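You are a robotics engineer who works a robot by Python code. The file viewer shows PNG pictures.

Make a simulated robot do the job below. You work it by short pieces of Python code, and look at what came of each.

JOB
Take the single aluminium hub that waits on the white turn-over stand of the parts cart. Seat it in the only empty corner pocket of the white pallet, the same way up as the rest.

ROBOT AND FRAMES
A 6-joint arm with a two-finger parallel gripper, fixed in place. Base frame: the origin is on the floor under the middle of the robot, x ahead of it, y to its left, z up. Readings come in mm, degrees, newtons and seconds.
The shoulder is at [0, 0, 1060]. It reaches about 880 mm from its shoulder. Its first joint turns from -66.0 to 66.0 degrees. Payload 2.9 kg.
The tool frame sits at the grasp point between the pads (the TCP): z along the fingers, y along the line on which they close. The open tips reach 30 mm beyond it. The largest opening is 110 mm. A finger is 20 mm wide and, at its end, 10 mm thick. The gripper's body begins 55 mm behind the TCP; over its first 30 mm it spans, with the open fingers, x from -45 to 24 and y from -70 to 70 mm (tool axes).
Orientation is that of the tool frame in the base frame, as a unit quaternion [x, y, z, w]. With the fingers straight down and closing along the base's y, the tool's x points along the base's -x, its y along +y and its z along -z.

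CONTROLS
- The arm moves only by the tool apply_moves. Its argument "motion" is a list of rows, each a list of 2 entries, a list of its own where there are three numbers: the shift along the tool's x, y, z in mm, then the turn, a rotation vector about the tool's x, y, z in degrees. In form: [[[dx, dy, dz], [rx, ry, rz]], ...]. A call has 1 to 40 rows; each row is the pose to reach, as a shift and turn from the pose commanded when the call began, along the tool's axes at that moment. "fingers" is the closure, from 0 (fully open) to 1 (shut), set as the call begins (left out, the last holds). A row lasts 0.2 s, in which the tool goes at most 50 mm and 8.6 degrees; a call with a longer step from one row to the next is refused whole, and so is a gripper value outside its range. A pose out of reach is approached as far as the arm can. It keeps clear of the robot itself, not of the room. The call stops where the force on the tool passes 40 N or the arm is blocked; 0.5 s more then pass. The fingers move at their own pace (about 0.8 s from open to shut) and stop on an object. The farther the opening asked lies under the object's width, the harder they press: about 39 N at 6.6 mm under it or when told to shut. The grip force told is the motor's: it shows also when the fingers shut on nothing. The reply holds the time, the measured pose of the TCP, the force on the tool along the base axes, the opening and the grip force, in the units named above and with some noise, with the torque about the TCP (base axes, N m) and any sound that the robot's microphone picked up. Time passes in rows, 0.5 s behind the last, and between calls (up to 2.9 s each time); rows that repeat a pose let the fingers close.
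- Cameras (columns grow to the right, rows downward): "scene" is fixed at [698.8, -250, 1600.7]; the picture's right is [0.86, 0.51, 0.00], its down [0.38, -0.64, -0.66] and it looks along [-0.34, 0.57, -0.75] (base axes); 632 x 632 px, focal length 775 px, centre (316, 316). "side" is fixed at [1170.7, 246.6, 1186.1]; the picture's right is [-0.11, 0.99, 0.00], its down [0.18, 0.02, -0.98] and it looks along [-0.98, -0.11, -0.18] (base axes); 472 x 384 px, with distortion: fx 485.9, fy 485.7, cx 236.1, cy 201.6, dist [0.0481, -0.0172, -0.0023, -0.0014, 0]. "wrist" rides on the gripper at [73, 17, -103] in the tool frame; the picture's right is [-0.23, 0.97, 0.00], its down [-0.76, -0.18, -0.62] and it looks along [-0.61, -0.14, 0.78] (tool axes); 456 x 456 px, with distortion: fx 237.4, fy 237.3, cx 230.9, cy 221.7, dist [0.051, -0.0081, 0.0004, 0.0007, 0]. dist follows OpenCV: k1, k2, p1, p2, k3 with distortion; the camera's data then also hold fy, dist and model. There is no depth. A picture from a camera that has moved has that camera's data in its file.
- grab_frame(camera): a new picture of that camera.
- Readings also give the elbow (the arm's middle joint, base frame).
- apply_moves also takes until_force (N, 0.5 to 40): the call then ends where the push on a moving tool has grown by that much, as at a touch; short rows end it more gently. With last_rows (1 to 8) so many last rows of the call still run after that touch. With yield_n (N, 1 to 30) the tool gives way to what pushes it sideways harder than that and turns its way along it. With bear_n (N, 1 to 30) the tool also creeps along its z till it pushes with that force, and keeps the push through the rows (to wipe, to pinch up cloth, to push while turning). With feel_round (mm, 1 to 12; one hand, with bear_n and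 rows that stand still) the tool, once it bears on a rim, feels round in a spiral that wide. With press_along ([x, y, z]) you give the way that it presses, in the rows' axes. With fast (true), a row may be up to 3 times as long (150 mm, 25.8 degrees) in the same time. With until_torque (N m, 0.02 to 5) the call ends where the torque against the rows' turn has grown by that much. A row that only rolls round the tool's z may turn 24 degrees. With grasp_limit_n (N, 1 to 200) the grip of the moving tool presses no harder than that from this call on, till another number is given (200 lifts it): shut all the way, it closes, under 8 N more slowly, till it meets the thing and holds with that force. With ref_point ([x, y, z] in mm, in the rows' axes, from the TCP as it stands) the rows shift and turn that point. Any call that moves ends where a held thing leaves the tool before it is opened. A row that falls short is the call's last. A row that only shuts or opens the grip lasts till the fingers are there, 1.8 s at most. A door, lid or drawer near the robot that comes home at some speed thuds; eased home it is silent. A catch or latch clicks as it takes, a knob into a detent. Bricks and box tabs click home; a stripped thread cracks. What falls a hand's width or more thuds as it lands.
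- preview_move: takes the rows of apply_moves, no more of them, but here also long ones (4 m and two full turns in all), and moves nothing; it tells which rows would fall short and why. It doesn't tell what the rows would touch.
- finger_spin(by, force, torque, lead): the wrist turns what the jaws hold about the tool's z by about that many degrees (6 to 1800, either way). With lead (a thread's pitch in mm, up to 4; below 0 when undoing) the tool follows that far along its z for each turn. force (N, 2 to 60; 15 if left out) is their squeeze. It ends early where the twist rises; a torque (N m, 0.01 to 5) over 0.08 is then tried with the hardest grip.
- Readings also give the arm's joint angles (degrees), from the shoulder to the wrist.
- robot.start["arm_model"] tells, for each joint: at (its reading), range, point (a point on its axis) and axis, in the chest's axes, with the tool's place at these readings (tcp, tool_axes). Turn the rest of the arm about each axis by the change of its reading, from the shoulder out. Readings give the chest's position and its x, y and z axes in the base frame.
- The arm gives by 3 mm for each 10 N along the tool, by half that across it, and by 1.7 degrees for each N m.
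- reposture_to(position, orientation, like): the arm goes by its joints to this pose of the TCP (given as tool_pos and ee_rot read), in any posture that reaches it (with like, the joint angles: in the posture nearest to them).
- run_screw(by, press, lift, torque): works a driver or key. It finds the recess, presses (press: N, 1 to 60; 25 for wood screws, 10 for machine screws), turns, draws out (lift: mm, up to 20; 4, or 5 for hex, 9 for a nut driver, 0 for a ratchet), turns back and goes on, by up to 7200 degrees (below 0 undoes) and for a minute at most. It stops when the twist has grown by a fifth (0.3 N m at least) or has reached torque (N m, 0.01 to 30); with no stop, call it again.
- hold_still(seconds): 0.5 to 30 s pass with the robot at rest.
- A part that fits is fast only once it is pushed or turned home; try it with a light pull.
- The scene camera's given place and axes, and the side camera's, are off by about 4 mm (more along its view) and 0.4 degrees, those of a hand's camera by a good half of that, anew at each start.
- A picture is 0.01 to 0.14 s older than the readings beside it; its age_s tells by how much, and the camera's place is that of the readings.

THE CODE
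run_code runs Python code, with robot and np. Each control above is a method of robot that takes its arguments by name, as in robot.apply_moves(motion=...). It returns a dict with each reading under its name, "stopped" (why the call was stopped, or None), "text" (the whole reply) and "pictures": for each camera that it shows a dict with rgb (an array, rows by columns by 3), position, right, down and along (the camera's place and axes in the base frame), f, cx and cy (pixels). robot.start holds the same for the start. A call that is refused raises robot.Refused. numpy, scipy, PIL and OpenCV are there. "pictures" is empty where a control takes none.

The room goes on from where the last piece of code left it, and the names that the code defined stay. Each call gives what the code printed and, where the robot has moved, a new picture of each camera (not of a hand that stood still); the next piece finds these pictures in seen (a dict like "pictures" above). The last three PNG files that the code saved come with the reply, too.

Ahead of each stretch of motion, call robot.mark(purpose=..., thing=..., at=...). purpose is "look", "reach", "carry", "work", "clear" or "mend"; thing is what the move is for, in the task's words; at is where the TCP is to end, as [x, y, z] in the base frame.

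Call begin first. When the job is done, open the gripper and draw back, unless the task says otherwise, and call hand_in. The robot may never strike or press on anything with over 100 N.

Request:
begin()

```text
The code runs in /workdir/runs/start0.
t: 0.0
tool_pos: [314.3, 334.1, 1193.1]
ee_rot: [0.0, 1.0, 0.0, 0.0]
ft_force: [-0.4, 0.3, 0.5]
ft_torque: [-0.03, -0.03, -0.03]
width: 109.8
finger_force: 0.2
joint angles: [-46.8, 18.5, 0.0, 77.7, 0.1, 83.8, 46.7]
elbow: [98.1, 102.8, 1398.5]
chest position: [0.1, 0.7, 1060.5]
chest axes: [[1.0, 0.0, 0.0], [0.0, 1.0, 0.0], [0.0, 0.0, 1.0]]
at 0 s; pictures: scene, wrist, side
```

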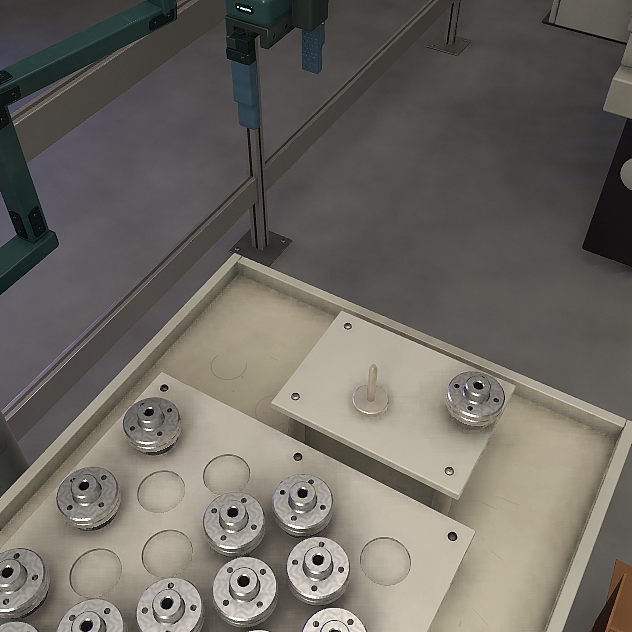

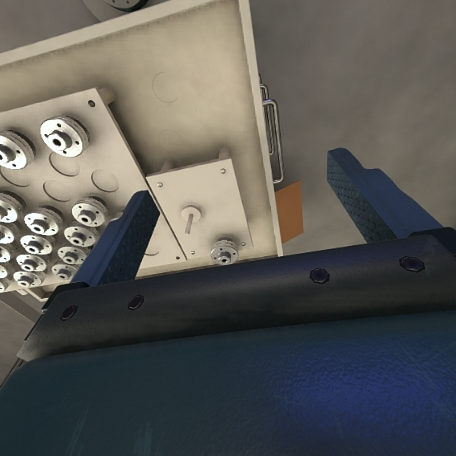

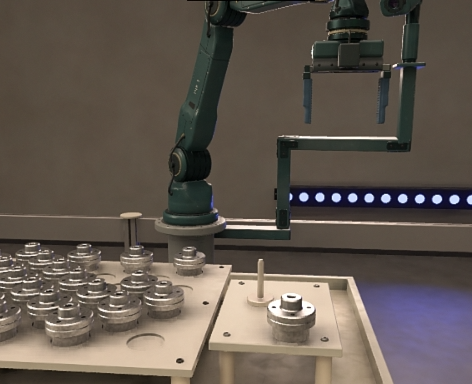

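```python
from PIL import Image
import cv2
print(robot.start.keys())
print(robot.start['arm_model'])
P=robot.start['pictures']
for k,v in P.items():
    print(k,{a:(b if a!='rgb' else b.shape) for a,b in v.items()})
def crop(p,box,s,name):
    im=Image.fromarray(np.asarray(p['rgb']).astype(np.uint8)).crop(box)
    im=im.resize((int(im.width*s),int(im.height*s)),Image.BICUBIC); im.save(name)
crop(P['scene'],(330,340,530,470),5,'a.png')
crop(P['side'],(200,240,360,370),7,'b.png')
crop(P['side'],(0,230,220,384),5,'c.png')
```

```text
dict_keys(['stopped', 'text', 't', 'tool_pos', 'ee_rot', 'ft_force', 'ft_torque', 'width', 'finger_force', 'joint angles', 'elbow', 'chest position', 'chest axes', 'pictures', 'arm_model'])
{'at': [-46.79, 18.51, 0.0, 77.68, 0.08, 83.83, 46.71], 'range': [[-64.0, 64.0], [-84.0, 118.0], [0.0, 0.0], [2.0, 147.0], [-84.0, 84.0], [-115.0, 115.0], [-172.0, 172.0]], 'point': [[0.0, 0.0, -119.0], [0.0, 0.0, 0.0], [24.0, 25.5, 104.5], [98.7, 105.1, 339.0], [272.5, 290.1, 340.7], [313.8, 334.0, 334.1], [313.8, 334.0, 268.1]], 'axis': [[0.0, 0.0, -1.0], [-0.7289, 0.6847, 0.0], [0.0, 0.0, 0.0], [-0.7289, 0.6847, 0.0], [-0.0739, -0.0787, -0.9942], [-0.7279, 0.6856, -0.0001], [-0.0002, -0.0004, -1.0]], 'slides': [False, False, False, False, False, False, False], 'tcp': [313.8, 333.9, 133.1], 'tool_axes': [[-1.0, 0.0, 0.0002], [0.0, 1.0, -0.0004], [-0.0002, -0.0004, -1.0]]}
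scene {'position': array([ 698.8, -250. , 1600.7]), 'right': array([0.8609, 0.5088, 0.    ]), 'down': array([ 0.3802, -0.6433, -0.6646]), 'along': array([-0.3381,  0.5721, -0.7472]), 'f': 775.3, 'cx': 316.0, 'cy': 316.0, 'age_s': 0.097, 'rgb': (632, 632, 3)}
wrist {'position': array([ 240. ,  351.9, 1295.5]), 'right': array([ 2.270e-01,  9.739e-01, -3.000e-04]), 'down': array([ 0.7619, -0.1773,  0.6228]), 'along': array([ 0.6066, -0.1416, -0.7823]), 'f': 237.4, 'cx': 230.9, 'cy': 221.7, 'fy': 237.3, 'dist': array([ 0.051 , -0.0081,  0.0004,  0.0007,  0.    ]), 'model': 'radial', 'age_s': 0.046, 'rgb': (456, 456, 3)}
side {'position': array([1170.7,  246.6, 1186.1]), 'right': array([-0.1078,  0.9942,  0.    ]), 'down': array([ 0.1815,  0.0197, -0.9832]), 'along': array([-0.9775, -0.1059, -0.1826]), 'f': 485.9, 'cx': 236.1, 'cy': 201.6, 'fy': 485.7, 'dist': array([ 0.0481, -0.0172, -0.0023, -0.0014,  0.    ]), 'model': 'radial', 'age_s': 0.086, 'rgb': (384, 472, 3)}
at 0 s; pictures: a.png, b.png, c.png
```

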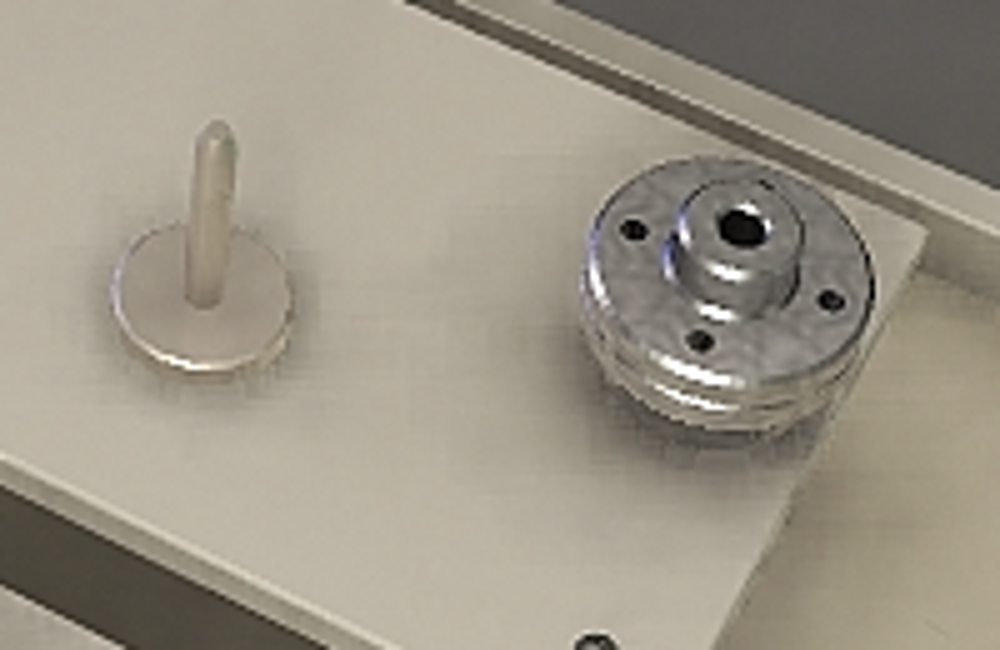

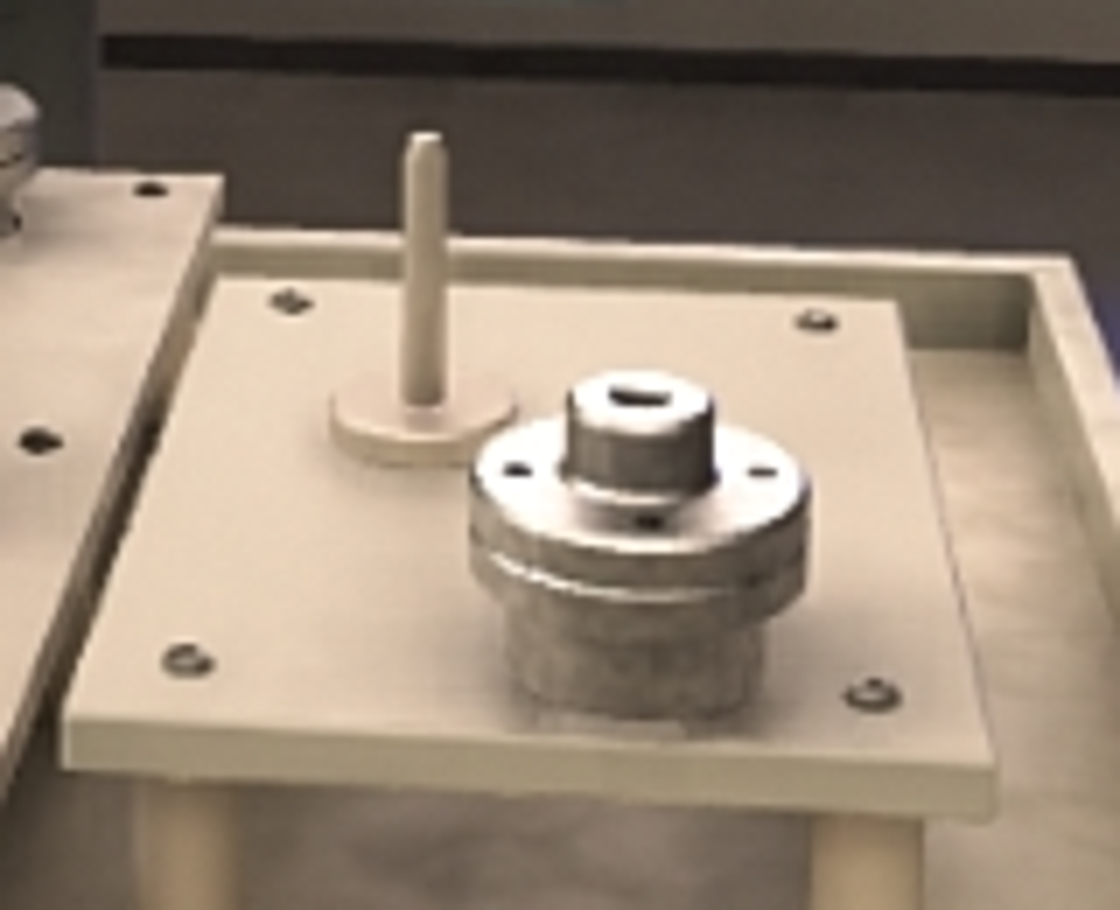

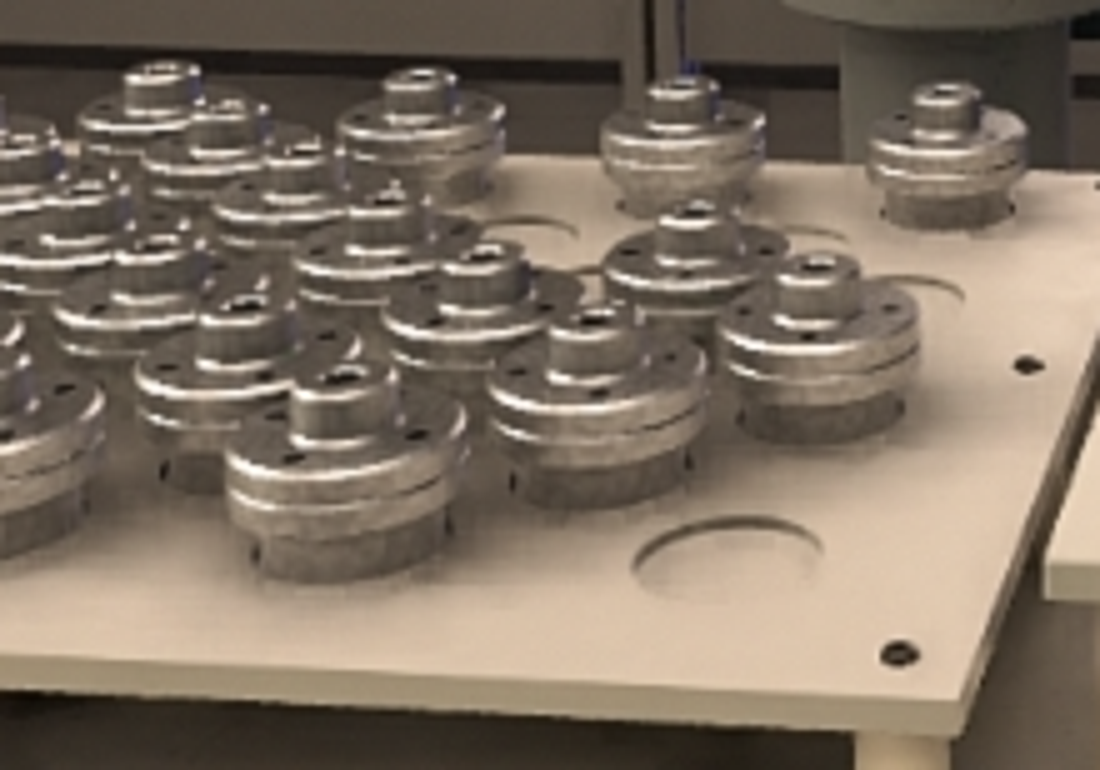

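```python
def avg(cam,n=8):
    fr=[robot.grab_frame(camera=cam)['pictures'][cam] for i in range(n)]
    p=dict(fr[-1]); p['rgb']=np.mean([f['rgb'].astype(float) for f in fr],0)
    for k in ['position','right','down','along']: p[k]=np.mean([f[k] for f in fr],0)
    return p
S=avg('scene');D=avg('side');W0=avg('wrist')
crop(S,(250,440,490,632),5,'a.png')
crop(S,(0,340,330,632),3.5,'b.png')
crop(W0,(0,70,280,310),4,'c.png')
```

```text
at 0 s; pictures: a.png, b.png, c.png
```

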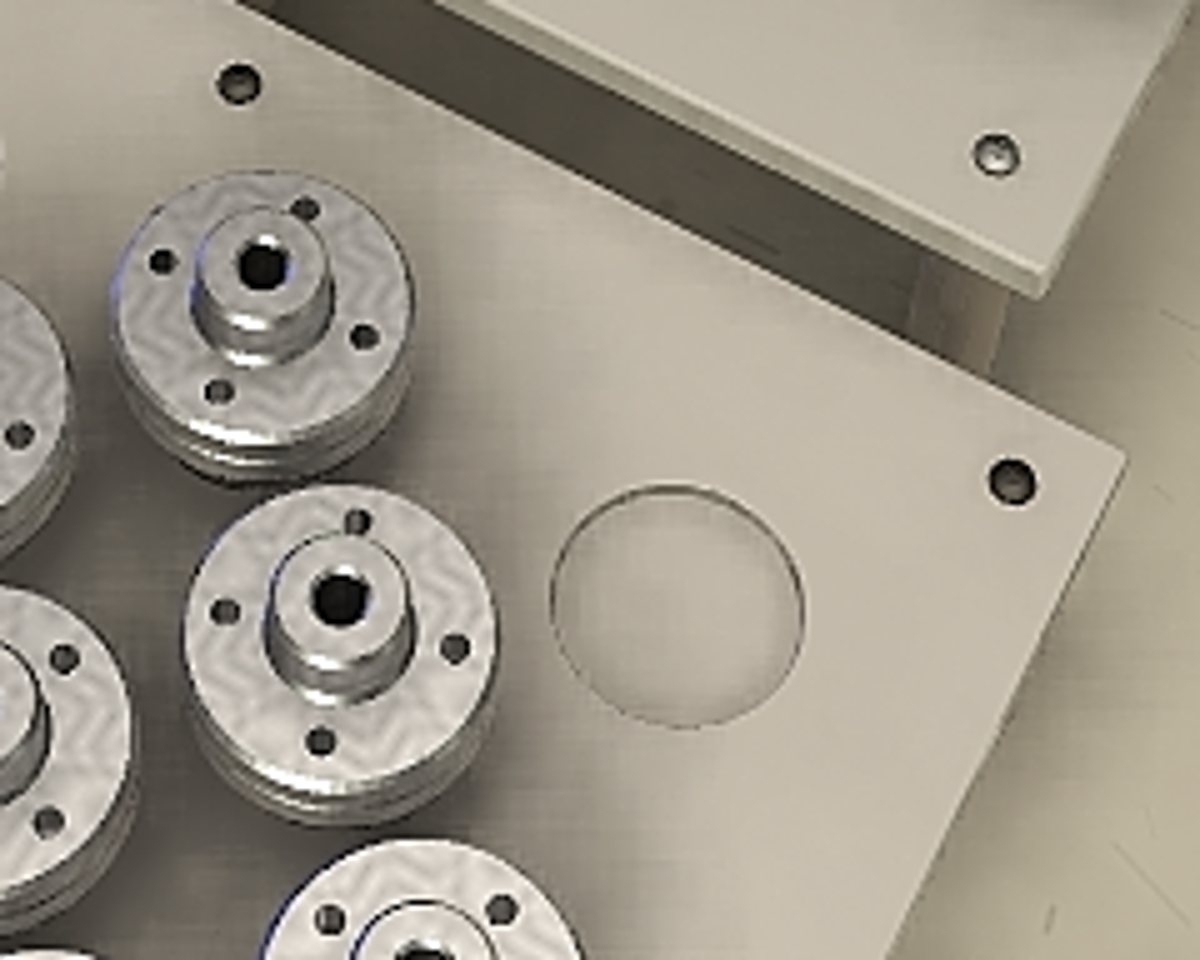

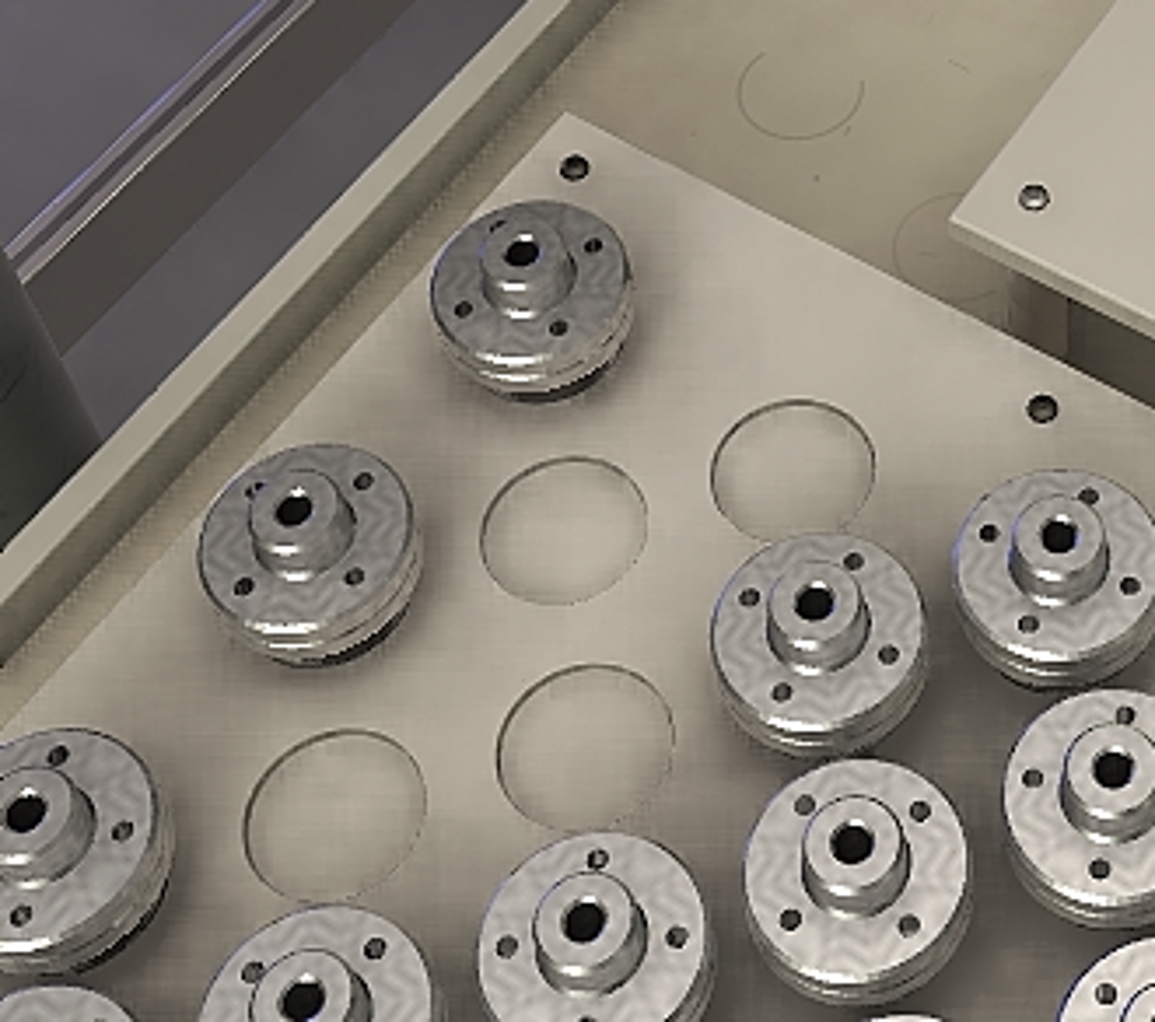

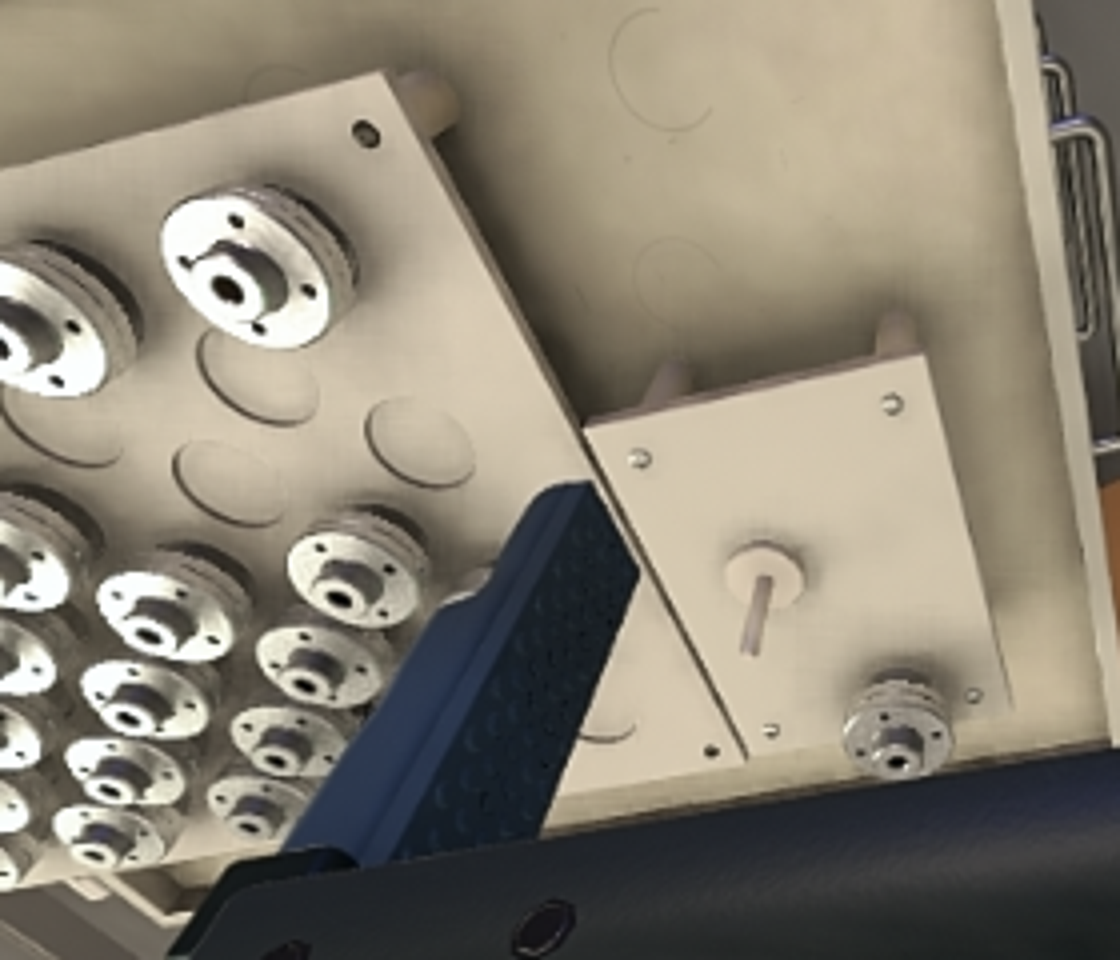

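```python
from scipy.spatial.transform import Rotation as Rot
from scipy.optimize import least_squares
def Kof(p): return np.array([[p['f'],0,p['cx']],[0,p.get('fy',p['f']),p['cy']],[0,0,1.]])
def Rof(p):
    R=np.array([p['right'],p['down'],p['along']]).T
    u,s,vt=np.linalg.svd(R); return u@vt
def dist(p): return np.array(p.get('dist',np.zeros(5)),float)
def ray(p,uv):
    n=cv2.undistortPoints(np.array(uv,float).reshape(-1,1,2),Kof(p),dist(p)).reshape(-1,2)
    d=np.c_[n,np.ones(len(n))]@Rof(p).T
    return d/np.linalg.norm(d,axis=1)[:,None]
def proj(p,X):
    Xc=(np.array(X,float).reshape(-1,3)-p['position'])@Rof(p)
    return cv2.projectPoints(Xc,np.zeros(3),np.zeros(3),Kof(p),dist(p))[0].reshape(-1,2)
def onz(p,uv,z):
    d=ray(p,uv); return p['position']+d*((z-p['position'][2])/d[:,2])[:,None]
def tri(obs):
    A=np.zeros((3,3));b=np.zeros(3)
    for p,uv in obs:
        d=ray(p,uv)[0];M=np.eye(3)-np.outer(d,d);A+=M;b+=M@p['position']
    X=np.linalg.solve(A,b)
    return X.round(1),[ (proj(p,X)[0]-uv).round(1) for p,uv in obs]
def c(o,s,u,v): return np.array([o[0]+u/s,o[1]+v/s])
sa=lambda u,v:c((330,340),5,u,v); sb=lambda u,v:c((250,440),5,u,v); sc=lambda u,v:c((0,340),3.5,u,v)
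db=lambda u,v:c((200,240),7,u,v); dc=lambda u,v:c((0,230),5,u,v); wc=lambda u,v:c((0,70),4,u,v)
F={
'hubtop':{'S':sa(742,226),'D':db(641,394),'W':wc(899,761)},
'pintop':{'S':sa(217,128),'D':db(426,135),'W':wc(748,652)},
'st_scr_near_l':{'S':sb(997,155),'D':db(188,660),'W':wc(771,731)},
'st_scr_far_l':{'S':sc(1034,197),'D':db(291,301),'W':wc(640,459)},
'st_scr_far_r':{'S':np.array([347.7,326]),'D':db(816,321),'W':wc(892,405)},
'st_scr_near_r':{'D':db(873,694),'W':wc(974,695)},
'pal_near':{'S':sb(1013,482),'D':dc(899,654),'W':wc(711,751)},
'pal_mid':{'S':sb(239,84),'D':dc(1029,364)},
'pal_far':{'S':sc(574,167),'D':db(151,189),'W':wc(366,134)},
'hubA':{'S':sc(521,251),'D':dc(945,91),'W':wc(227,290)},
'hubB':{'S':sb(263,265),'D':dc(817,264)},
'hubC':{'S':sb(340,597),'D':dc(595,317)},
'hubE':{'S':sc(814,602),'D':dc(697,210),'W':wc(339,599)},
'pocket':{'S':sb(678,606),'D':dc(728,559)},
'palcorner':{'S':sb(1128,457),'D':dc(963,700),'W':wc(745,760)},
'palcorner2':{'S':sc(566,112),'D':db(222,176),'W':wc(383,70)},
}
C={'S':S,'D':D,'W':W0}
for k,o in F.items(): print(k,*tri([(C[a],uv) for a,uv in o.items()]))
crop(W0,(0,0,456,456),2.3,'c.png')
crop(D,(0,0,472,384),2.5,'b.png')
```

```text
hubtop [598.7 252.  957.8] [array([ 1.3, -5.1]), array([-1.2,  3.1]), array([-1.4,  0.1])]
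pintop [498.1 208.  972.6] [array([ 1. , -4.5]), array([-1.1,  2.6]), array([-1.2,  0.4])]
st_scr_near_l [608.4 172.5 909.1] [array([ 1.4, -4.2]), array([-1.3,  2.4]), array([-1.1, -0. ])]
st_scr_far_l [424.6 172.4 909.2] [array([ 1.3, -4.2]), array([-1.4,  2.1]), array([-1.2, -0. ])]
st_scr_far_r [424.2 292.3 908.8] [array([ 1.6, -4.5]), array([-1.5,  2.3]), array([-1.2, -0.1])]
st_scr_near_r [605.7 295.1 911.1] [array([0.3, 0. ]), array([-0.2,  0. ])]
pal_near [638.3 119.7 886.8] [array([ 1.2, -4. ]), array([-0.9,  2.5]), array([-1.2,  0.1])]
pal_mid [459.1 118.3 888. ] [array([ 0.4, -3.9]), array([-2.2,  1.5])]
pal_far [279.8 119.3 887. ] [array([ 0.8, -4. ]), array([-1.3,  1.8]), array([-1. ,  0.1])]
hubA [312.4  62.9 932.6] [array([ 0.9, -3.9]), array([-1.4,  1.6]), array([-1. ,  0.1])]
hubB [499.5  62.5 933.9] [array([ 0.2, -3.8]), array([-2. ,  1.3])]
hubC [546.2  11.9 934. ] [array([ 0. , -3.4]), array([-1.9,  1.1])]
hubE [453.3  12.8 932.5] [array([ 1.2, -3.7]), array([-1.2,  1.8]), array([-1.2,  0.2])]
pocket [592.3  62.  886.8] [array([-0.1, -3.4]), array([-2.1,  1.3])]
palcorner [654.4 137.3 884.5] [array([-0. , -4.5]), array([-1.9,  2.9]), array([-0.6,  0.3])]
palcorner2 [262.1 137.1 885.3] [array([ 0.7, -4.1]), array([-1.2,  1.9]), array([-1.2,  0.3])]
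at 0 s; pictures: c.png, b.png
```

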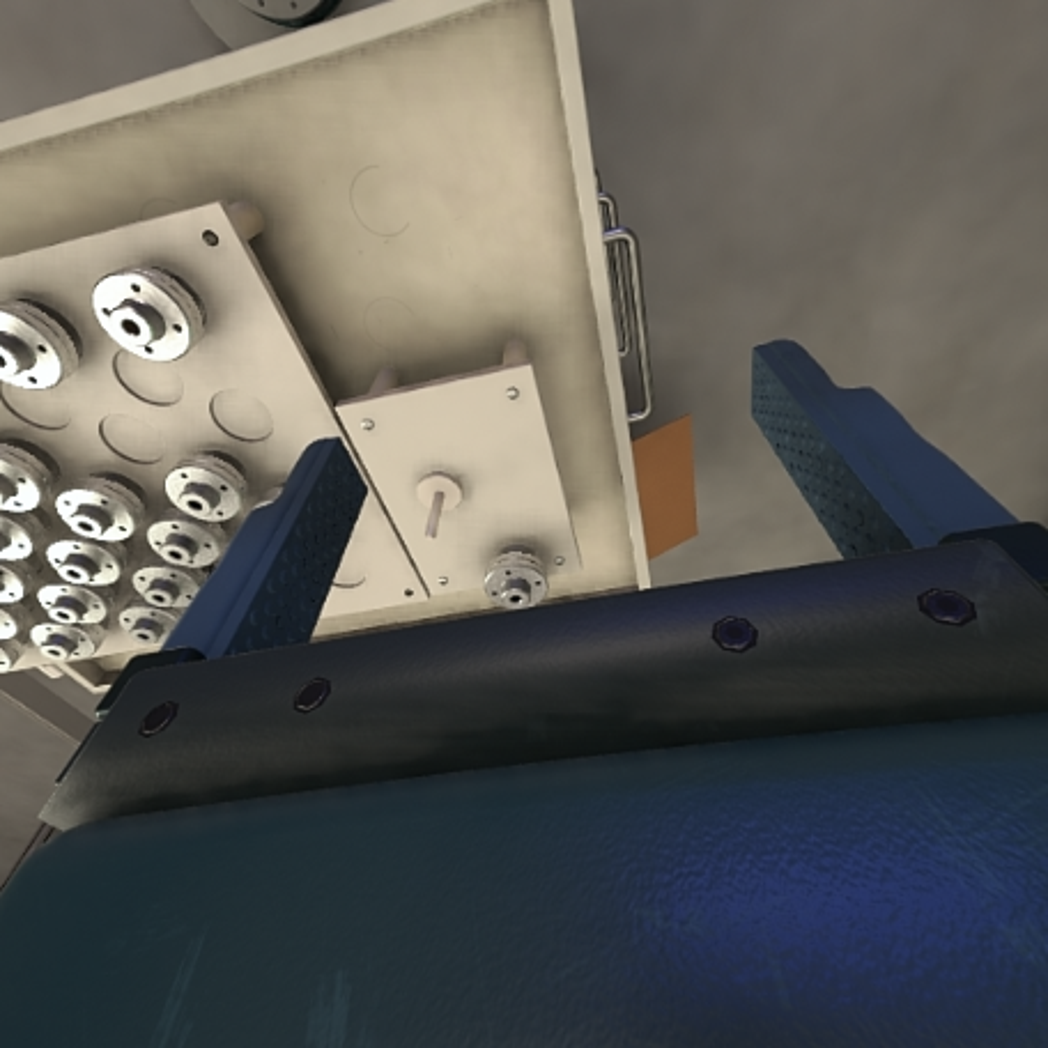

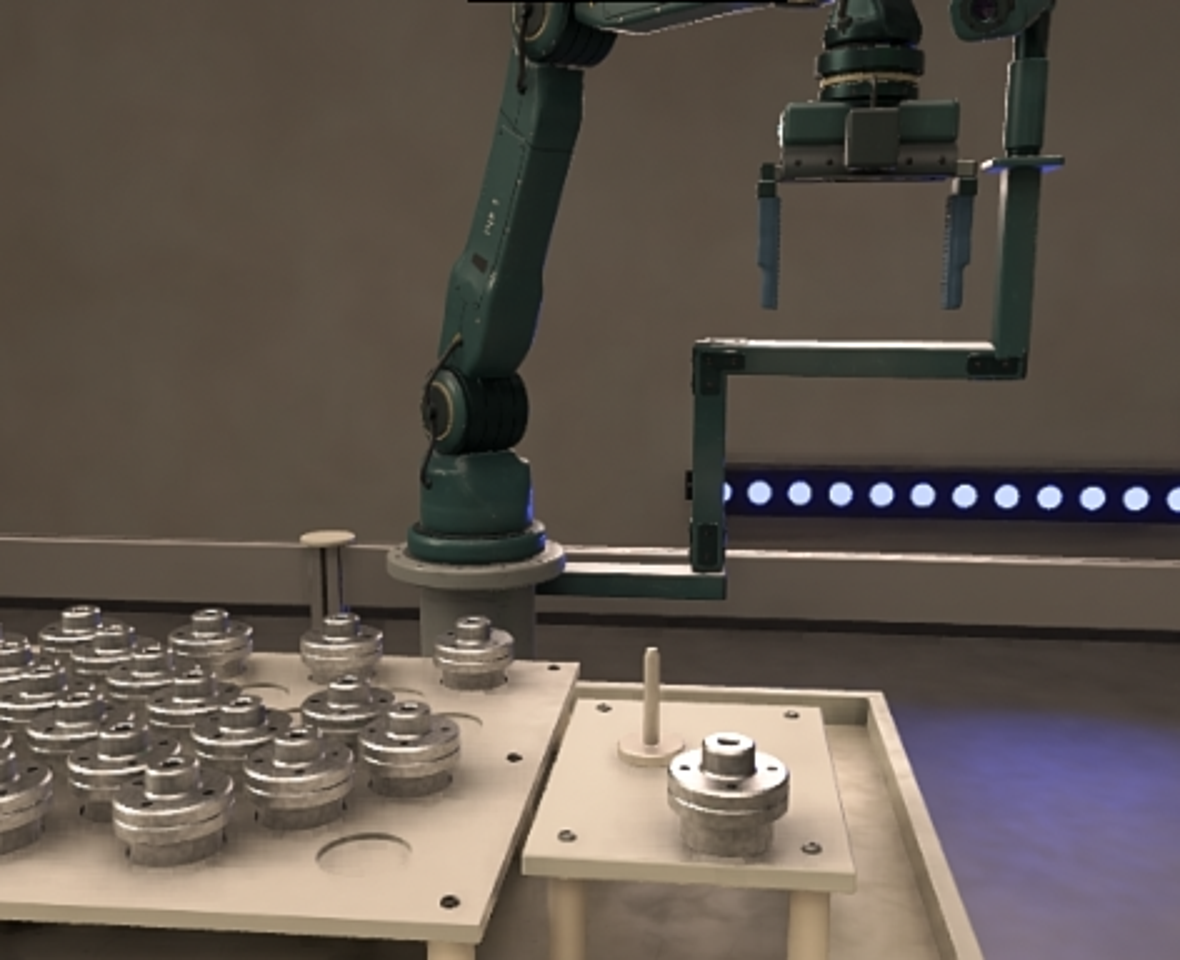

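```python
from PIL import ImageDraw
def cropm(p,box,s,name,pts=(),lines=(),gain=1.0):
    im=Image.fromarray(np.clip(np.asarray(p['rgb'])*gain,0,255).astype(np.uint8)).crop(box)
    im=im.resize((int(im.width*s),int(im.height*s)),Image.BICUBIC)
    d=ImageDraw.Draw(im)
    for u,v in pts:
        x,y=(u-box[0])*s,(v-box[1])*s; d.ellipse([x-2,y-2,x+2,y+2],fill=(255,0,0))
    for L in lines:
        d.line([((u-box[0])*s,(v-box[1])*s) for u,v in L],fill=(0,255,0),width=1)
    im.save(name)
r=robot.grab_frame(camera='scene'); print(r['text'])
T0=np.array([313.9,334.1,1193.2]); R0=Rot.from_quat([0,1,0,0]).as_matrix()
tips=np.array([[x,y,30] for y in(-65,-55,55,65) for x in(-10,10)],float)
TW=tips@R0.T+T0
cropm(S,(215,20,345,140),8,'a.png',proj(S,TW),gain=1.6)
cropm(D,(290,60,405,135),9,'b.png',proj(D,TW),gain=1.8)
cropm(W0,(100,130,400,250),4,'c.png',proj(W0,TW),gain=1.8)
print(TW);print(proj(S,TW));print(proj(D,TW));print(proj(W0,TW)); print(W0['position'],Rof(W0))
```

```text
taken
[[ 323.9  269.1 1163.2]
 [ 303.9  269.1 1163.2]
 [ 323.9  279.1 1163.2]
 [ 303.9  279.1 1163.2]
 [ 323.9  389.1 1163.2]
 [ 303.9  389.1 1163.2]
 [ 323.9  399.1 1163.2]
 [ 303.9  399.1 1163.2]]
[[255.43791024 124.19670021]
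 [238.35448844 118.12601067]
 [261.11113836 119.05383199]
 [244.10551731 113.07422611]
 [318.28737148  67.22270041]
 [302.10924113  62.12294016]
 [323.05267772  62.90287728]
 [306.94708122  57.87331345]]
[[302.78251137 124.81103933]
 [302.48317891 124.4957466 ]
 [308.71968902 124.81500418]
 [308.2830457  124.49927167]
 [375.25505461 124.77029881]
 [373.24942519 124.45338153]
 [381.42309881 124.75829354]
 [379.26898574 124.44159053]]
[[142.39500169 216.25762481]
 [128.10164984 192.11827043]
 [155.88746788 213.64986959]
 [142.61387848 189.12240223]
 [319.74271997 181.46545243]
 [319.91938516 151.09487133]
 [336.7068974  178.0816114 ]
 [338.4718518  146.97086064]]
[ 240.   351.9 1295.5] [[ 2.26955096e-01  7.61945668e-01  6.06572489e-01]
 [ 9.73905172e-01 -1.77357845e-01 -1.41608302e-01]
 [-3.17442948e-04  6.22882809e-01 -7.82315093e-01]]
at 0 s; pictures: a.png, b.png, c.png
```

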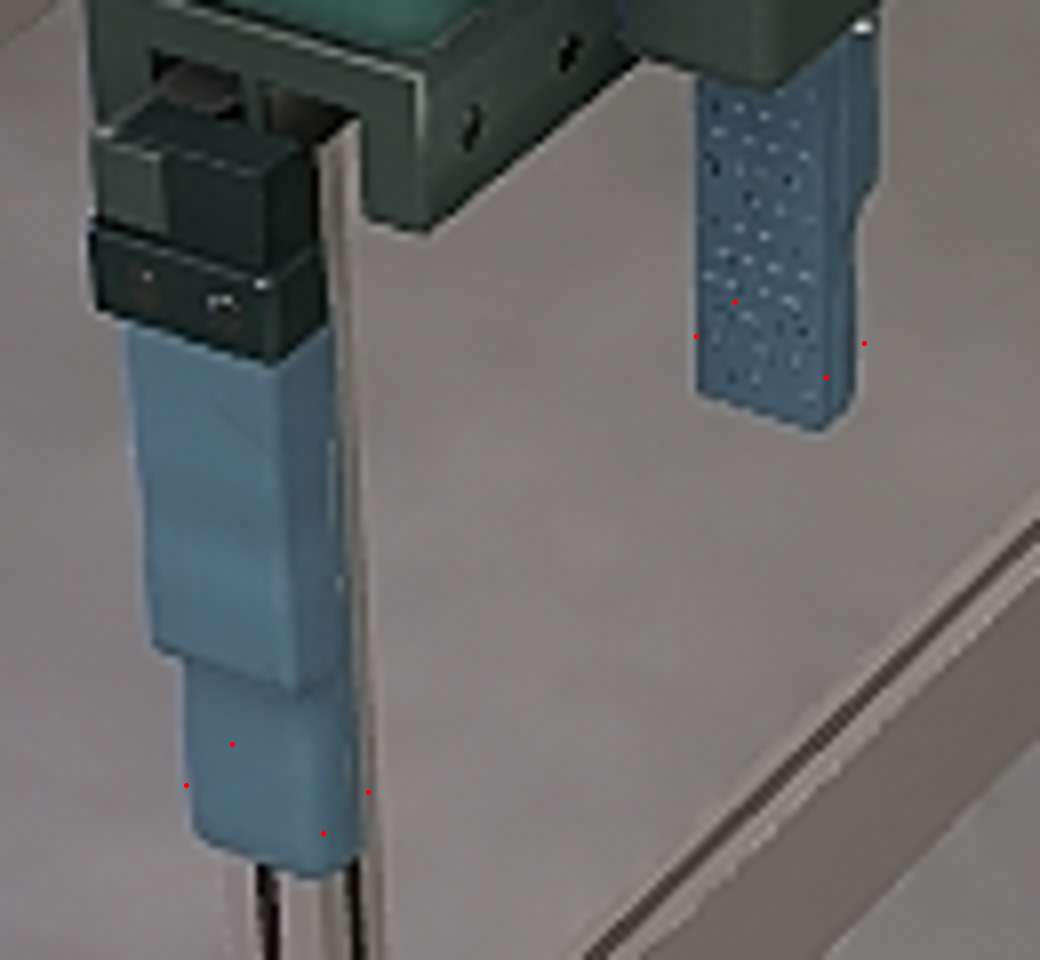

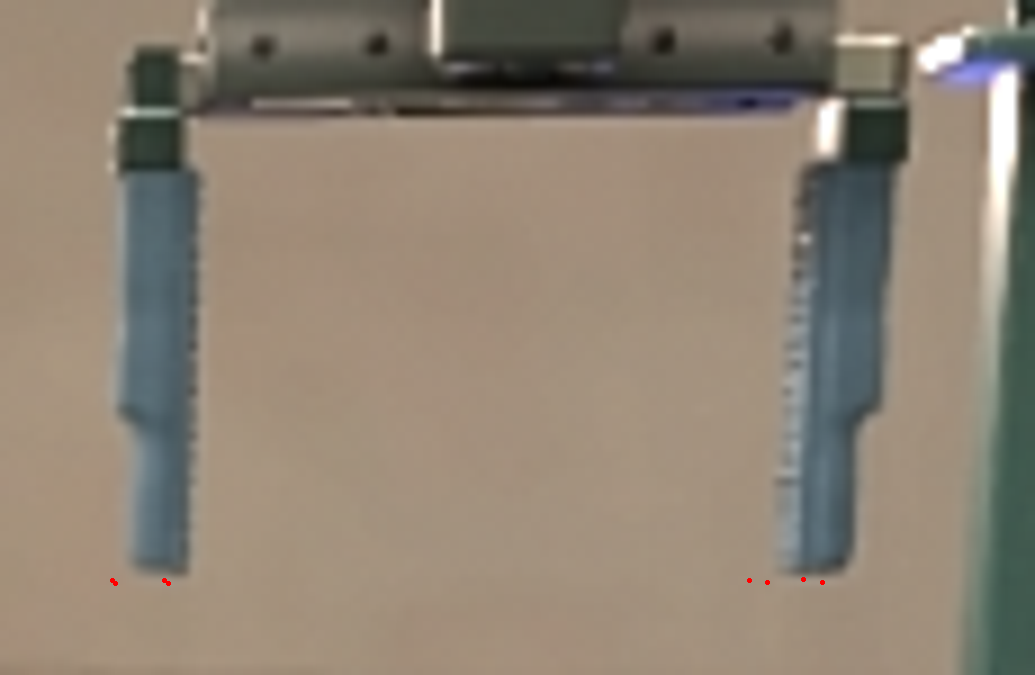

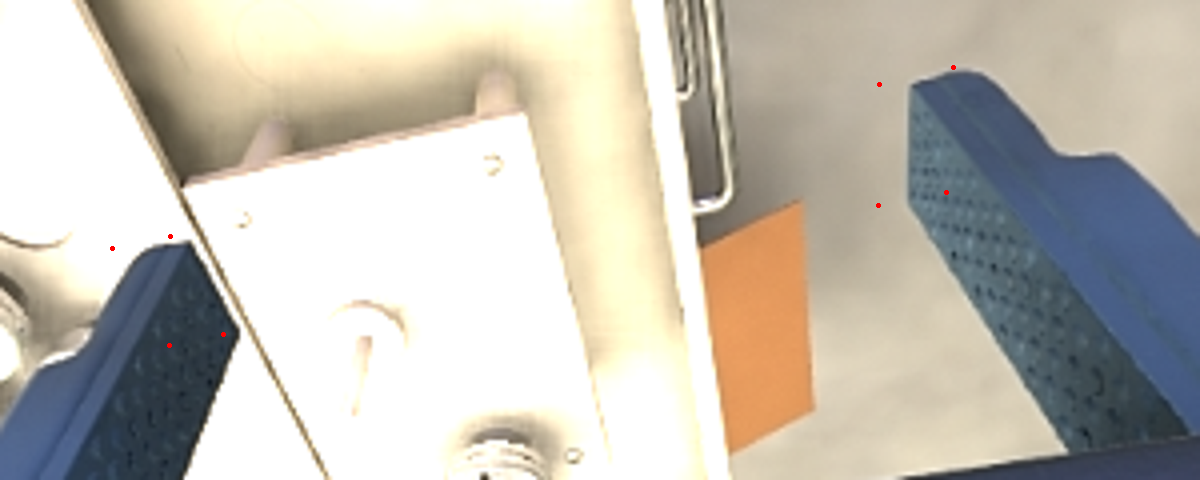

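```python
fs=lambda u,v:c((215,20),8,u,v); fd=lambda u,v:c((290,60),9,u,v); fw=lambda u,v:c((100,130),4,u,v)
FT=[('W',[10,-55,30],fw(191,241)),('W',[-10,-55,30],fw(240,332)),('W',[10,55,30],fw(911,85)),('W',[-10,55,30],fw(908,204)),
('S',[10,55,30],fs(697,393)),('S',[-10,55,30],fs(823,433)),('S',[-10,-55,30],fs(362,848)),
('D',[-10,-55,30],fd(187,574)),('D',[-10,55,30],fd(799,575)),('D',[10,55,30],fd(778,573))]
def corr(p,x):
    q=dict(p);R=Rof(p);q['position']=p['position']+R@x[:3]
    R2=R@Rot.from_rotvec(np.radians(x[3:6])).as_matrix()
    q['right'],q['down'],q['along']=R2.T; return q
names=list(F)
def res(x):
    cams={k:corr(C[k],x[6*i:6*i+6]) for i,k in enumerate('SDW')}
    X=dict(zip(names,x[18:].reshape(-1,3)))
    r=[x[0:6]/[3,3,5,.3,.3,.3],x[6:12]/[3,3,5,.3,.3,.3],x[12:18]/[2,2,3,.2,.2,.2]]
    for k,o in F.items():
        for a,uv in o.items(): r.append((proj(cams[a],X[k])[0]-uv)/0.4)
    for a,t,uv in FT: r.append((proj(cams[a],T0+R0@t)[0]-uv)/0.8)
    for g in (['st_scr_near_l','st_scr_far_l','st_scr_far_r','st_scr_near_r'],['pal_near','pal_mid','pal_far','pocket','palcorner','palcorner2'],['hubA','hubB','hubC','hubE']):
        z=np.array([X[k][2] for k in g]); r.append((z-z.mean())/0.5)
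    return np.concatenate(r)
x0=np.r_[np.zeros(18),np.concatenate([tri([(C[a],uv) for a,uv in F[k].items()])[0] for k in names])]
sol=least_squares(res,x0); x=sol.x
cov=np.linalg.inv(sol.jac.T@sol.jac); sd=np.sqrt(np.diag(cov))
print(sol.cost,x[:18].reshape(3,6).round(2))
for i,k in enumerate(names): print(k,x[18+3*i:21+3*i].round(1),sd[18+3*i:21+3*i].round(1))
Sc,Dc,Wc=[corr(C[k],x[6*i:6*i+6]) for i,k in enumerate('SDW')]
XX=dict(zip(names,x[18:].reshape(-1,3)))
def circ(cx,cy,z,r,n=72):
    t=np.linspace(0,2*np.pi,n); return np.c_[cx+r*np.cos(t),cy+r*np.sin(t),np.full(n,z)]
h=XX['hubtop']; pk=XX['pocket']
prof=[(0,12.5),(-15,12.5),(-15,30),(-24,30),(-32,29),(-32,24),(-50,24)]
cropm(Dc,(250,280,335,355),12,'a.png',lines=[proj(Dc,circ(h[0],h[1],h[2]+dz,r)) for dz,r in prof])
cropm(Sc,(435,360,520,440),12,'b.png',lines=[proj(Sc,circ(h[0],h[1],h[2]+dz,r)) for dz,r in prof])
cropm(Sc,(345,525,425,600),12,'c.png',lines=[proj(Sc,circ(*pk,24.5))])
```

```text
22.43013086499085 [[-0.34 -1.21  0.34  0.39  0.07 -0.09]
 [-0.52  1.13  7.61  0.03 -0.13 -0.01]
 [-3.55 -1.12  0.99 -0.38 -0.03 -0.03]]
hubtop [597.7 250.8 961.7] [1.2 0.9 1. ]
pintop [497.4 207.4 976.2] [0.9 0.8 1. ]
st_scr_near_l [607.2 172.3 913.2] [1.3 1.  1.1]
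st_scr_far_l [424.3 172.2 913.2] [0.9 0.9 1.1]
st_scr_far_r [423.8 290.9 913.2] [0.8 0.8 1.1]
st_scr_near_r [606.5 291.3 913. ] [1.5 1.  1.1]
pal_near [637.  120.  890.9] [1.4 1.2 1.2]
pal_mid [458.7 120.  890.8] [1.  1.1 1.3]
pal_far [280.6 119.6 890.9] [0.9 1.  1.2]
hubA [312.8  63.6 936.2] [0.9 1.1 1.2]
hubB [499.   64.5 936.3] [1.1 1.2 1.2]
hubC [545.6  14.4 936.2] [1.2 1.3 1.2]
hubE [452.7  13.9 936. ] [1.  1.3 1.2]
pocket [591.9  64.3 890.3] [1.3 1.2 1.3]
palcorner [653.9 137.7 889.9] [1.5 1.1 1.2]
palcorner2 [263.5 137.1 890.2] [0.9 1.  1.2]
at 0 s; pictures: a.png, b.png, c.png
```

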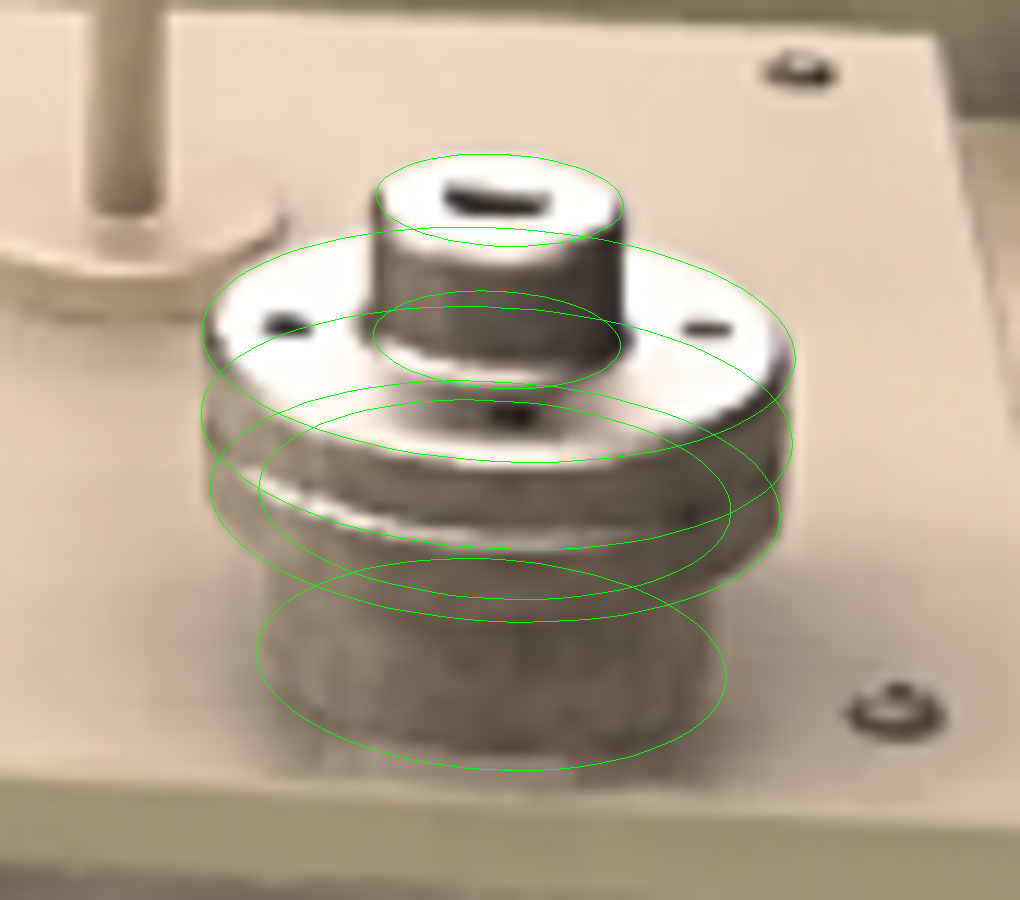

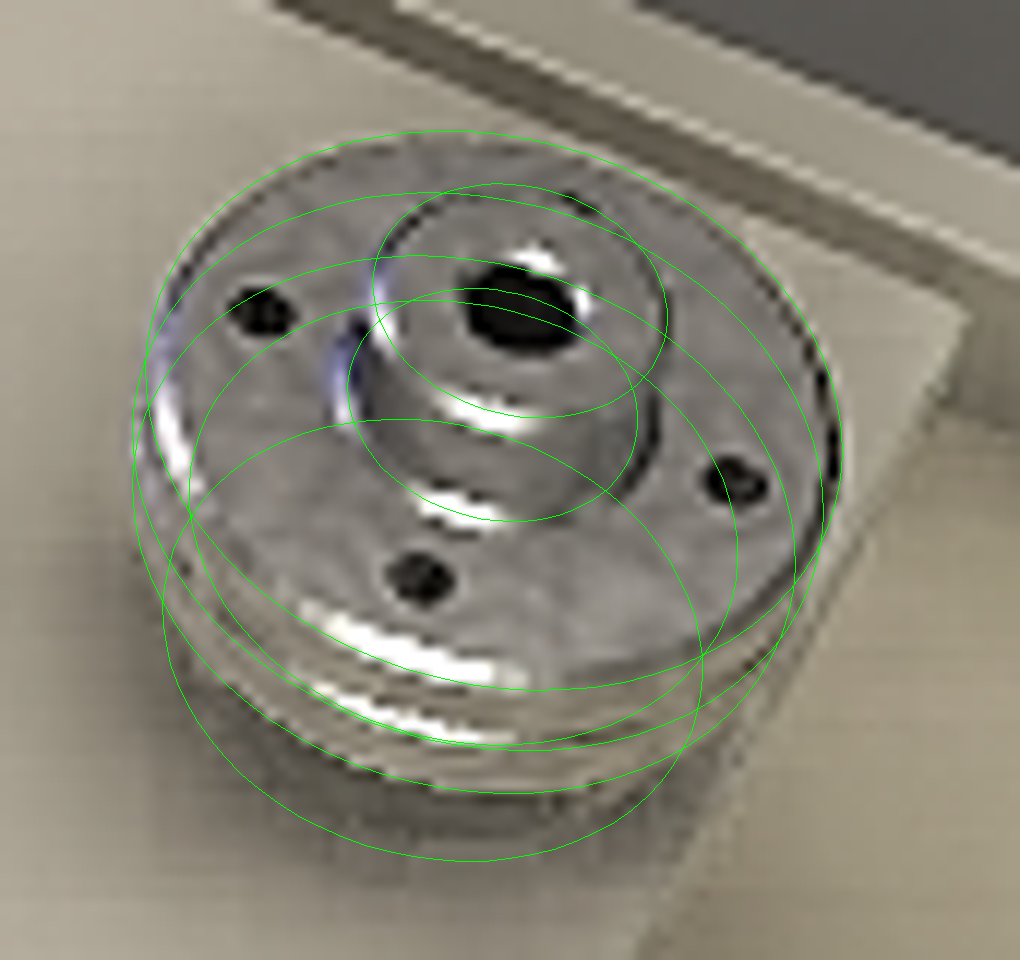

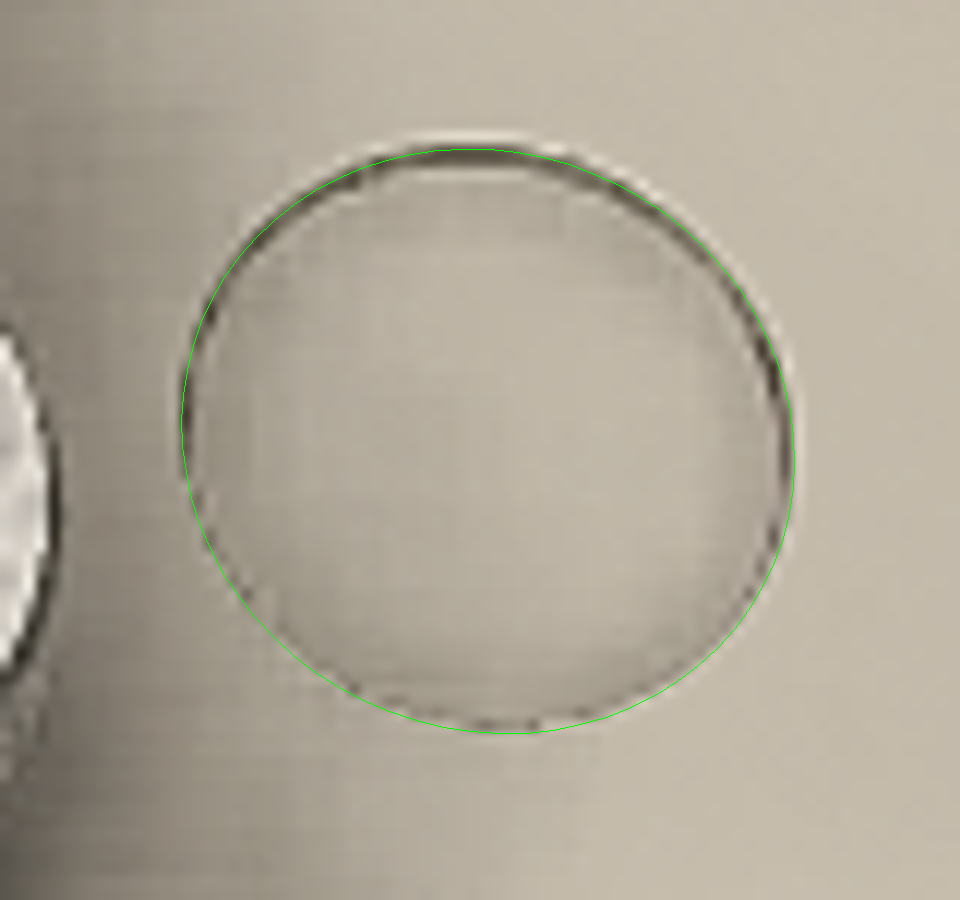

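```python
from scipy.spatial.transform import Slerp
cmdP=T0.copy(); cmdR=R0.copy()
def Ryaw(a): return Rot.from_euler('z',a,degrees=True).as_matrix()@R0
def bez(ctrl,t):
    ctrl=np.array(ctrl,float)
    from math import comb
    n=len(ctrl)-1
    return sum(comb(n,i)*((1-t)**(n-i)*t**i)[:,None]*ctrl[i] for i in range(n+1))
def plan(ctrl,R1,n,hold=0):
    t=np.linspace(0,1,400);B=bez([cmdP]+list(ctrl),t)
    s=np.r_[0,np.cumsum(np.linalg.norm(np.diff(B,axis=0),axis=1))]
    u=np.arange(1,n+1)/n; u=0.5-0.5*np.cos(np.pi*u)
    pts=np.c_[[np.interp(u*s[-1],s,B[:,i]) for i in range(3)]].T
    rv=Rot.from_matrix(cmdR.T@R1).as_rotvec(degrees=True)
    rows=[[(cmdR.T@(p-cmdP)).round(3).tolist(),(rv*a).round(3).tolist()] for p,a in zip(pts,u)]
    return rows+[rows[-1]]*hold
def go(ctrl,R1,n,hold=0,**kw):
    global cmdP,cmdR
    rows=plan(ctrl,R1,n,hold)
    r=robot.apply_moves(motion=rows,**kw)
    if r['stopped'] is None: cmdP=np.array(ctrl[-1],float);cmdR=R1.copy()
    else: cmdP=np.array(r['tool_pos'],float);cmdR=Rot.from_quat(r['ee_rot']).as_matrix()
    print(r['text']); return r
RG=Ryaw(20)
tgt=[597.7,250.8,1010]
ctrl=[[560,262,1150],[597.7,250.8,1090],tgt]
rows=plan(ctrl,RG,14)
print(np.linalg.norm(np.diff([q[0] for q in rows],axis=0),axis=1).max())
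pv=robot.preview_move(motion=rows); print(pv['text'])
```

```text
42.35818482890881
every row is in reach
at 0 s; pictures: scene, wrist, side
```

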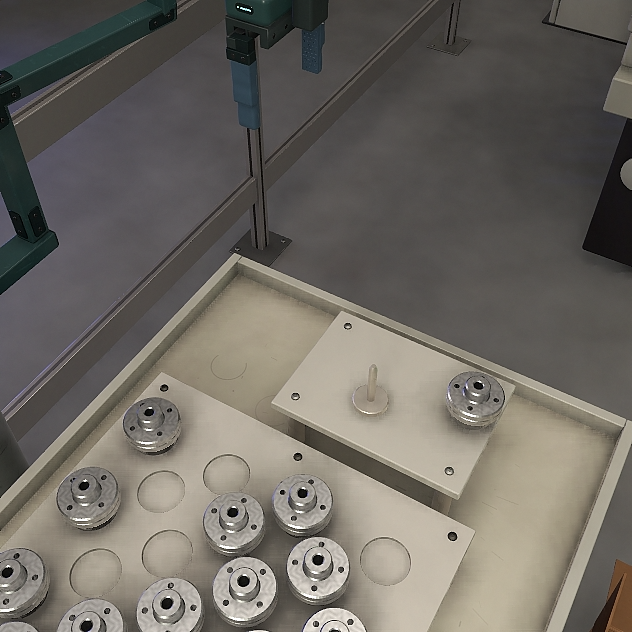

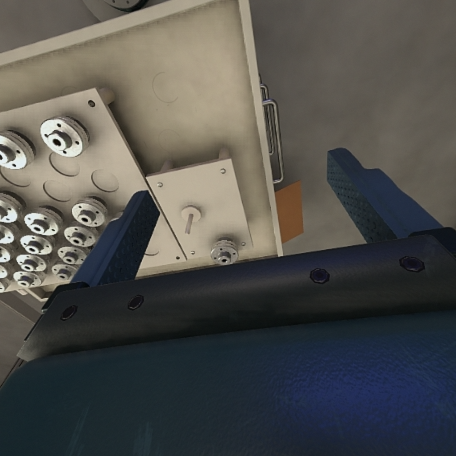

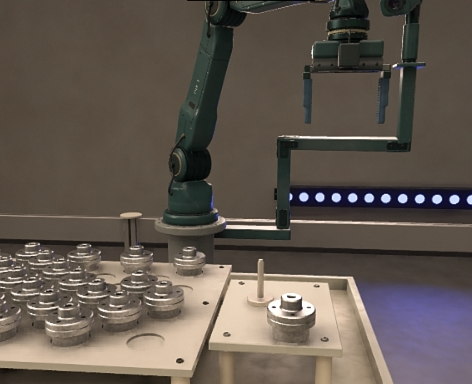

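```python
robot.mark(purpose='reach',thing='aluminium hub on the turn-over stand',at=[597.7,250.8,954])
r1=go(ctrl,RG,14,fingers=0.25)
```

```text
t: 3.2
tool_pos: [597.7, 251.6, 1009.6]
ee_rot: [-0.173, 0.985, 0.0, -0.002]
ft_force: [-1.4, 0.5, 0.4]
ft_torque: [0.01, -0.01, 0.03]
width: 83.0
finger_force: 0.0
joint angles: [-22.6, 60.9, 0.0, 34.8, -1.1, 84.5, 3.8]
elbow: [309.0, 129.2, 1213.3]
joints allow a turn about the tool's z of: [170.0, -180.0]
chest position: [0.1, 0.7, 1060.5]
chest axes: [[1.0, 0.0, 0.0], [0.0, 1.0, 0.0], [0.0, 0.0, 1.0]]
at 3 s; pictures: scene, wrist, side
```

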